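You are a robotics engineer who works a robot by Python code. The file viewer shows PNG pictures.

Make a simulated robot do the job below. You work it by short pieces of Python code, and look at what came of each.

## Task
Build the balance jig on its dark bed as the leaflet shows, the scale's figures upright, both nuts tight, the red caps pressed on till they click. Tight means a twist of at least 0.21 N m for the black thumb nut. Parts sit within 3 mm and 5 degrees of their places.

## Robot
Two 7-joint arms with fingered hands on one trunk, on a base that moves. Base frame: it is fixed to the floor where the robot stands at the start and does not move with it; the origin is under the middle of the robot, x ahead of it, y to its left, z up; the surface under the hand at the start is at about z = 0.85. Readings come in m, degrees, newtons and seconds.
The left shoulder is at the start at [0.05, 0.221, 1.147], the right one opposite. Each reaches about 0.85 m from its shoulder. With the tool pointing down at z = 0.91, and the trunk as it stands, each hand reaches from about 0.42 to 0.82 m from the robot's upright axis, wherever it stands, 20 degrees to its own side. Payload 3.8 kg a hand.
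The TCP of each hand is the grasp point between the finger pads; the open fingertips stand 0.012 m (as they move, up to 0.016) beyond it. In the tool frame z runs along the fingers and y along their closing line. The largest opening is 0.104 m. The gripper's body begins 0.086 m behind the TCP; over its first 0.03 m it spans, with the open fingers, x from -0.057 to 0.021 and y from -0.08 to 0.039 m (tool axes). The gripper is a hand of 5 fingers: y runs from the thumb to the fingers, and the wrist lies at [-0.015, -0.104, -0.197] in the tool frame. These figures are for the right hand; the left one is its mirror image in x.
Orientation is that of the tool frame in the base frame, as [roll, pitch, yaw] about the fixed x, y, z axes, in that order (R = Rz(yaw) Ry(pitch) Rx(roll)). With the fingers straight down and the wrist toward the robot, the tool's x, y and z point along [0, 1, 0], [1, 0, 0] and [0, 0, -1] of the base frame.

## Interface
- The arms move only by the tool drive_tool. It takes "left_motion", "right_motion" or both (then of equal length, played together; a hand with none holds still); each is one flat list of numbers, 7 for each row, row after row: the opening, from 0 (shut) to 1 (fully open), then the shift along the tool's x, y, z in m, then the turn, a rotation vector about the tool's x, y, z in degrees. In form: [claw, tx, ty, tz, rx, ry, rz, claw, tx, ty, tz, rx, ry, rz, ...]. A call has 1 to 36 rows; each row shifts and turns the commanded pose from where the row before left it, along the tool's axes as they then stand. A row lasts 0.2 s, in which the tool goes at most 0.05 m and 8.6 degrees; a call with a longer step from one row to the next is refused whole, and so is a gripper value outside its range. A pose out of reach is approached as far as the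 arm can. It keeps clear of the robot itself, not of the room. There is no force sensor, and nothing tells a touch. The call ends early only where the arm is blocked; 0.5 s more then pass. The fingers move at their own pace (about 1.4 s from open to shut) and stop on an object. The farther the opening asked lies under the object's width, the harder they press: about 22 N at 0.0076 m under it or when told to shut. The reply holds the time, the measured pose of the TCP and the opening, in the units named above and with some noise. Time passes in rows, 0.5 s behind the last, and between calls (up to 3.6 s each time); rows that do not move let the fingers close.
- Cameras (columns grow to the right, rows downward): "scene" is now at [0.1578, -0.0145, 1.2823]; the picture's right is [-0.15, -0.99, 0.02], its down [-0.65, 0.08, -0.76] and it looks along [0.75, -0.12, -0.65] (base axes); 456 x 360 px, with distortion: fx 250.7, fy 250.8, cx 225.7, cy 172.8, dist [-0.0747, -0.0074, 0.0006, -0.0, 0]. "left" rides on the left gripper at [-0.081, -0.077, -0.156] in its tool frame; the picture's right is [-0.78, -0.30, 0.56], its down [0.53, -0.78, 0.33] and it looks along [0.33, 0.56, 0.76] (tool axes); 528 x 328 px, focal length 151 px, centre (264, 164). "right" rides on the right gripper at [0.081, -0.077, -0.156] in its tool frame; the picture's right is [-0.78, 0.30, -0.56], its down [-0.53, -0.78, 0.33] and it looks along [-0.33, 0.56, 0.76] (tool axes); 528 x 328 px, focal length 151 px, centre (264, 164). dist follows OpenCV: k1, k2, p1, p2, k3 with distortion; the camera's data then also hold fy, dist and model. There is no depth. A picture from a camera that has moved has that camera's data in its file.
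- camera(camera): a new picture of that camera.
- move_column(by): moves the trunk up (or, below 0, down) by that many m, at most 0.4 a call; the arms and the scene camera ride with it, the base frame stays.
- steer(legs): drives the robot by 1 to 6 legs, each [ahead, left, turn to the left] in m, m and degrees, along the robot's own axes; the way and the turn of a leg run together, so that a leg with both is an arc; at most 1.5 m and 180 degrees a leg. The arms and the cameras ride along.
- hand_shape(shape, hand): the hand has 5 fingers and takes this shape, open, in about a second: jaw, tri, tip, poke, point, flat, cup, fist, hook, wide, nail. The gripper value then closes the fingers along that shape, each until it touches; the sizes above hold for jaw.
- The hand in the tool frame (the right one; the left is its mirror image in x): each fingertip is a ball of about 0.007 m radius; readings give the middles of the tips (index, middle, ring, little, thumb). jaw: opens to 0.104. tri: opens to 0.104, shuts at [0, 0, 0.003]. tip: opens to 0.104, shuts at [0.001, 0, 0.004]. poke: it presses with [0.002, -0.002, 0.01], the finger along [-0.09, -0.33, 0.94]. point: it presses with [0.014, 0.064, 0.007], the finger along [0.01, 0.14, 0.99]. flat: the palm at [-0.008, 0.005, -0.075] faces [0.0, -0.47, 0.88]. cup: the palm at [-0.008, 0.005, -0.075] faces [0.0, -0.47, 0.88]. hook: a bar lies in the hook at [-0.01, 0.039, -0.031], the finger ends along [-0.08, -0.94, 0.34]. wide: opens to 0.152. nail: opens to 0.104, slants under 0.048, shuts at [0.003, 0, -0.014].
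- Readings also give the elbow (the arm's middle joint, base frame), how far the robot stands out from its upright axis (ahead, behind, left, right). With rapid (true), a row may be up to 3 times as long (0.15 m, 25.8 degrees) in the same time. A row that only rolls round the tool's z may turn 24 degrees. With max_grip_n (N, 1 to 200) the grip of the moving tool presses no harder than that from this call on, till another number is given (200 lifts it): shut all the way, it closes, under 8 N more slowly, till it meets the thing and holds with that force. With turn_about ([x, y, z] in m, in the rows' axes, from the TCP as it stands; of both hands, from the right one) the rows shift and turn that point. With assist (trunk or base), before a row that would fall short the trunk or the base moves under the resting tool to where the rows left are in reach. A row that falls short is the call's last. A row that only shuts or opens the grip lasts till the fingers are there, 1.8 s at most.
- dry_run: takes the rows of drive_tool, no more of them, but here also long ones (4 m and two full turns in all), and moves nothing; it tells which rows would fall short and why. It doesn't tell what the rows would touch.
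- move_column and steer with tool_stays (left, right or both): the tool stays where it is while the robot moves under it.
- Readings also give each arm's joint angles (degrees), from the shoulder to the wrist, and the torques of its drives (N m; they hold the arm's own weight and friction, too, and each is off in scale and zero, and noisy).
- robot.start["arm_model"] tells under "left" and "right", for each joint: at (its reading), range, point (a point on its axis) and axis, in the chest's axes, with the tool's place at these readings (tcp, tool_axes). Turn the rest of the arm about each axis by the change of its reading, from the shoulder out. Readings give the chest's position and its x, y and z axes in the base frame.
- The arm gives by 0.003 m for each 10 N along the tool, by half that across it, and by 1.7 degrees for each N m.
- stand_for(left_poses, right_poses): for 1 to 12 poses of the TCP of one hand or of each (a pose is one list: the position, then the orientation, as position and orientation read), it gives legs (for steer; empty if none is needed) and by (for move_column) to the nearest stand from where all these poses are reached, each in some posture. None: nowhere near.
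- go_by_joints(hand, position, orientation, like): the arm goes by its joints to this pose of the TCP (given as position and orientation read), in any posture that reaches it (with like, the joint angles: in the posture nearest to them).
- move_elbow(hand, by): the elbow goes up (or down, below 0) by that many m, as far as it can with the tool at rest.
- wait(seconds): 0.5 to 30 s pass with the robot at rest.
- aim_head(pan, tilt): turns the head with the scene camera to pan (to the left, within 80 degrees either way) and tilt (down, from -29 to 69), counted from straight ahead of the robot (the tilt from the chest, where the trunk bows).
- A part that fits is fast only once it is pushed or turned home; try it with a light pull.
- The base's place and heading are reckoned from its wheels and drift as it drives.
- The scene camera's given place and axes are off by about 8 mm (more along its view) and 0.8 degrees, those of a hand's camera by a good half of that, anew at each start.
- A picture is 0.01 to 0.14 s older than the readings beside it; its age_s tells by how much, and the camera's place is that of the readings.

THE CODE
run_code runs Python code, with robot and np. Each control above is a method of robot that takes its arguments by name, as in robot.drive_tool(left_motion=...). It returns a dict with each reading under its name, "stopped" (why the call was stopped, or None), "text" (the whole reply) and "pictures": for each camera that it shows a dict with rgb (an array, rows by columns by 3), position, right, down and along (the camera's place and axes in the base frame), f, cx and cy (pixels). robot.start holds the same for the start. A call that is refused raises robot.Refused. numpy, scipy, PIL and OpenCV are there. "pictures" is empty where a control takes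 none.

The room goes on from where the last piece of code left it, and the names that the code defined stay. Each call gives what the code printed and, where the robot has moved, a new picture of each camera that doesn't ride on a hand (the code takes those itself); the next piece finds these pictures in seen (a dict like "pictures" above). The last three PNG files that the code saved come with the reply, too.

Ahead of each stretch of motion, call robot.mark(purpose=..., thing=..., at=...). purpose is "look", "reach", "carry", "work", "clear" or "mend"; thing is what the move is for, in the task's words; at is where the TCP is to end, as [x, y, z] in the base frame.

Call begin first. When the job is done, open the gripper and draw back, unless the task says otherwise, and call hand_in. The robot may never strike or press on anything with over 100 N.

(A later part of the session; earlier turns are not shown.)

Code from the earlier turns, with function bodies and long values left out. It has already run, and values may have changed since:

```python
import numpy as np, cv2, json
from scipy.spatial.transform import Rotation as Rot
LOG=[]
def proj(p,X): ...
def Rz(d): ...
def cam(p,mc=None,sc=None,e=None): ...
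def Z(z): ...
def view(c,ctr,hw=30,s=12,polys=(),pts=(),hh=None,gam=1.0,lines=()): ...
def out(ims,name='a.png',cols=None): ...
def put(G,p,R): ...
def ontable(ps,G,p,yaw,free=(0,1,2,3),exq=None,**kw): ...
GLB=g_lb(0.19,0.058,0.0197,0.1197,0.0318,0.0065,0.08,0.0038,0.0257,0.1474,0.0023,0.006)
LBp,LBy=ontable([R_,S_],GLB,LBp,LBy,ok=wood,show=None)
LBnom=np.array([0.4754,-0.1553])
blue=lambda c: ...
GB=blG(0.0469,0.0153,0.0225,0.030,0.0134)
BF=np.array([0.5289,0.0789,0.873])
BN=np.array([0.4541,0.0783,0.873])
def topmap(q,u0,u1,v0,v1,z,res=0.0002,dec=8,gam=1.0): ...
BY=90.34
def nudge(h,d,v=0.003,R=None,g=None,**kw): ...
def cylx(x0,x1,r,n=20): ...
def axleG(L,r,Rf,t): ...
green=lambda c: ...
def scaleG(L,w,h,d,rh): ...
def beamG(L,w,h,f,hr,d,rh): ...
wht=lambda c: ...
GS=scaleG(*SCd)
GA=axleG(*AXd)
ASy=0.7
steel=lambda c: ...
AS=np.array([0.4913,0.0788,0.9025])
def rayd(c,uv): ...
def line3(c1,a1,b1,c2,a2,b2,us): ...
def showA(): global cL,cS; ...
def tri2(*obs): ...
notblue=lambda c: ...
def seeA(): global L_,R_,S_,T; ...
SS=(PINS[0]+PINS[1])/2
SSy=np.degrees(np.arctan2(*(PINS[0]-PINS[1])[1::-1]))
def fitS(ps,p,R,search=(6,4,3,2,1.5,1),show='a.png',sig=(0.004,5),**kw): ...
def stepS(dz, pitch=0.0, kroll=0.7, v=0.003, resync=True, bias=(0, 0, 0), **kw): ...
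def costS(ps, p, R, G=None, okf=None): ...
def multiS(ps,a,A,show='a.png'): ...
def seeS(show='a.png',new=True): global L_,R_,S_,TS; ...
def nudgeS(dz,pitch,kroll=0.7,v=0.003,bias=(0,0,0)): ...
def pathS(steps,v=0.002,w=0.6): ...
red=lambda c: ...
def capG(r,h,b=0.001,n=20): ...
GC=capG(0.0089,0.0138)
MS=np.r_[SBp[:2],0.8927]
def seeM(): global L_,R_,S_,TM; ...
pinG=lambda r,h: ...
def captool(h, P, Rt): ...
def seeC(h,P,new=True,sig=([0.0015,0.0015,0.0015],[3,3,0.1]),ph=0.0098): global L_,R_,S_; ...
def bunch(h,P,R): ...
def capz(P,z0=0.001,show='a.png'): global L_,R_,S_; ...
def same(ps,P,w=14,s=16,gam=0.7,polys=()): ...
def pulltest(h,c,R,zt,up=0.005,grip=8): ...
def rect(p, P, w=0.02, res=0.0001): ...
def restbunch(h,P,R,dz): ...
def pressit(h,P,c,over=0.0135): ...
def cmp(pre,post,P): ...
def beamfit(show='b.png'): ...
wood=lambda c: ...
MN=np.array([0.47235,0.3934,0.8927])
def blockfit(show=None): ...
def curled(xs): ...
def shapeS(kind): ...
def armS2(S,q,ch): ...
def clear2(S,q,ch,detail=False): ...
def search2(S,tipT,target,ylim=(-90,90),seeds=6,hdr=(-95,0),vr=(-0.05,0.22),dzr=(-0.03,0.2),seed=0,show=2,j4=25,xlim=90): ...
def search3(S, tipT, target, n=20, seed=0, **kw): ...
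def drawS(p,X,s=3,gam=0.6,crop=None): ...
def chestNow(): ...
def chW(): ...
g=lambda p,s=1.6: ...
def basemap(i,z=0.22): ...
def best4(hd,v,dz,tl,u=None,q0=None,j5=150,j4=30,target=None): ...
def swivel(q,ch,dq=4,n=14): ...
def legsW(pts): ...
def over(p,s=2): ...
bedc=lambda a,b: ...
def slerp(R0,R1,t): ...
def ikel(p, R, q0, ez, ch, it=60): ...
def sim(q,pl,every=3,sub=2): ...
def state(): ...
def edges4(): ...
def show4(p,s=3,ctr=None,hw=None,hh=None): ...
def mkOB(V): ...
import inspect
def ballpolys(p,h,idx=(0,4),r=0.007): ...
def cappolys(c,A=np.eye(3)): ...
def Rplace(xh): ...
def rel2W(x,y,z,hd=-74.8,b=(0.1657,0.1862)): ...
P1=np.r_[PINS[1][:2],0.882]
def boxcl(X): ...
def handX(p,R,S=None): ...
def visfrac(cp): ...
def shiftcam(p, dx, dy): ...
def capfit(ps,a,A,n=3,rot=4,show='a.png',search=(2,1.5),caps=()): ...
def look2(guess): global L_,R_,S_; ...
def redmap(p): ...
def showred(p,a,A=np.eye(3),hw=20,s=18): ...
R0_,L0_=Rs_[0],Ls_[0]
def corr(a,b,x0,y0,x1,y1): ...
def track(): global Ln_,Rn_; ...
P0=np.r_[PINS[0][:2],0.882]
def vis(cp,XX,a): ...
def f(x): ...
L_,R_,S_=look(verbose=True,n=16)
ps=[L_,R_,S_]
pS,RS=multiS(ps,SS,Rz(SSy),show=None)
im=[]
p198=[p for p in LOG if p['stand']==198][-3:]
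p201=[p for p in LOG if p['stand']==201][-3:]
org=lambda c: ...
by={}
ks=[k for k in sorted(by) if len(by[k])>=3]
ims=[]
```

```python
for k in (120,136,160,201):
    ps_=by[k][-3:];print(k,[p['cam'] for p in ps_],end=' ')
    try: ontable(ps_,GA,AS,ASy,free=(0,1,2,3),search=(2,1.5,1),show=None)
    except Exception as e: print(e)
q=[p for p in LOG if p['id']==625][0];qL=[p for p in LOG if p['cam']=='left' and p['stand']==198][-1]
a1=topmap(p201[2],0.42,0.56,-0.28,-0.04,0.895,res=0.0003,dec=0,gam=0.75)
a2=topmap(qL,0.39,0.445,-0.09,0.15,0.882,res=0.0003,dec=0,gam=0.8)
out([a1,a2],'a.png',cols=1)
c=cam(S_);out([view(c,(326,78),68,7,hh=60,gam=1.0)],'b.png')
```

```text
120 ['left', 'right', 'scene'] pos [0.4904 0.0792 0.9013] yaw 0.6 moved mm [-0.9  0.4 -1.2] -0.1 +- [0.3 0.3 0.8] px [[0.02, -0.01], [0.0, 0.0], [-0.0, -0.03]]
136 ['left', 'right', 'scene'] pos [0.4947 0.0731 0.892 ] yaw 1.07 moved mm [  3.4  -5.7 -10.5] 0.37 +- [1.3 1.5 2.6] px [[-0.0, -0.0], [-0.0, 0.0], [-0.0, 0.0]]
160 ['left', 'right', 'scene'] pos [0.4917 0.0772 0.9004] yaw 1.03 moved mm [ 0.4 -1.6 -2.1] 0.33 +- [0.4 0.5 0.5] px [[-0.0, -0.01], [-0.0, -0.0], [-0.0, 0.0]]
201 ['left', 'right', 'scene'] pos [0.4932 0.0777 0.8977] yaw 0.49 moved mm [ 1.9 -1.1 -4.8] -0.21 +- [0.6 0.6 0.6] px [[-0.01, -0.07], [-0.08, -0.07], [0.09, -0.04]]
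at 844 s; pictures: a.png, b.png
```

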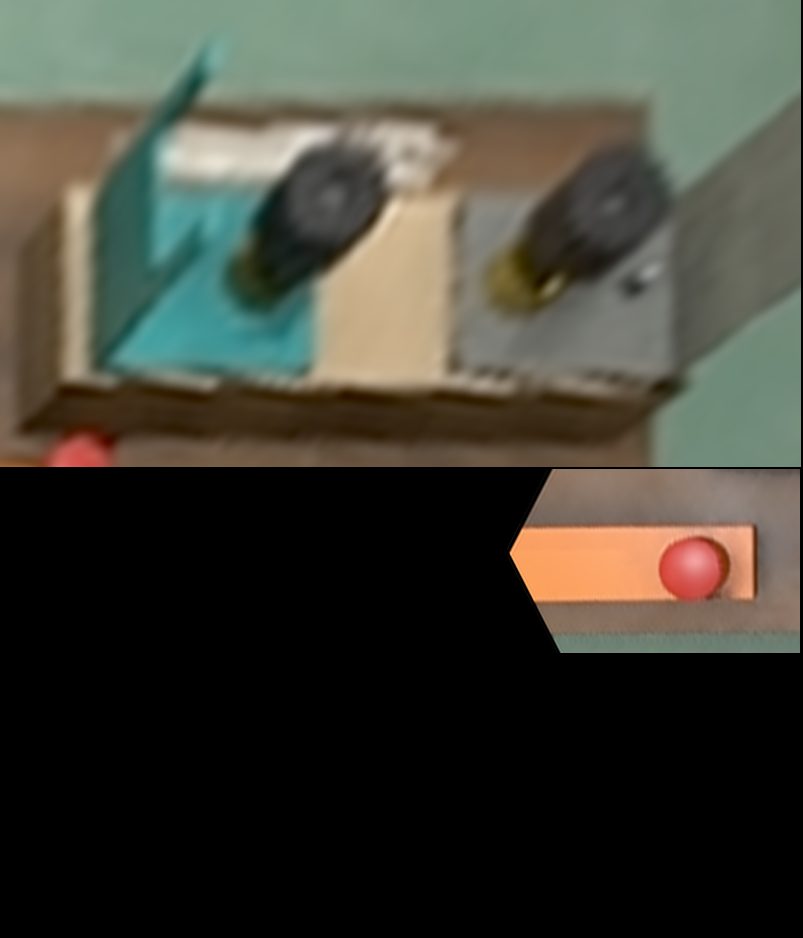

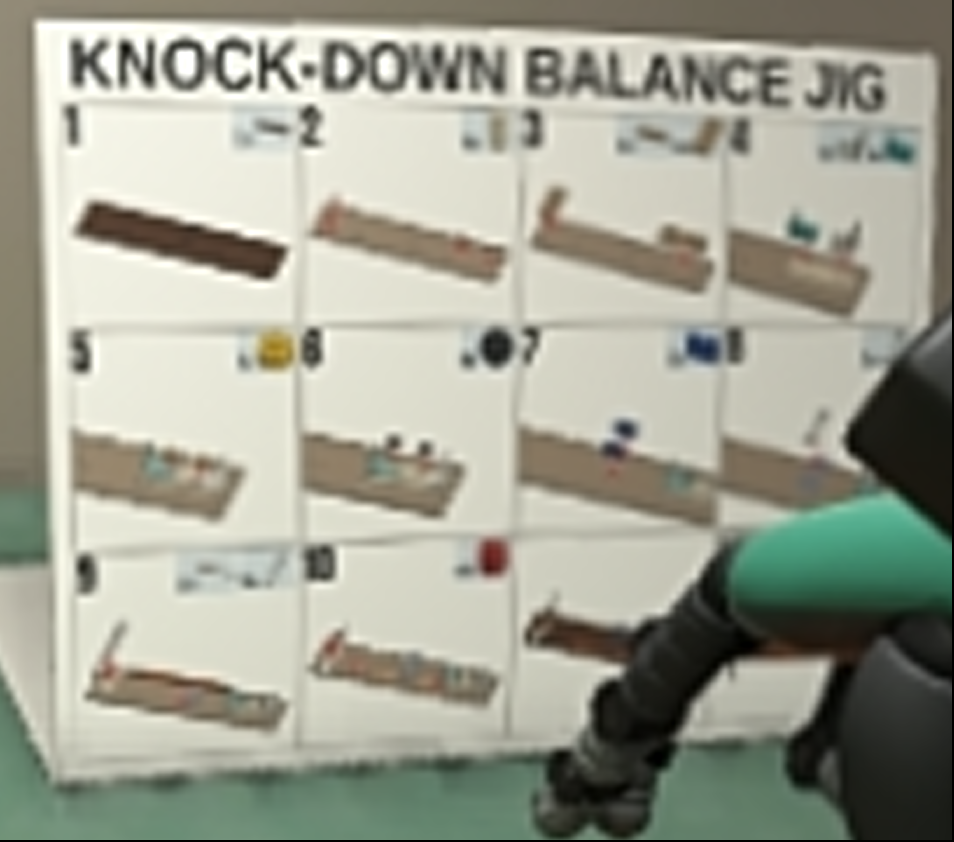

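Request:
hand_in()

```text
Handed in.
```

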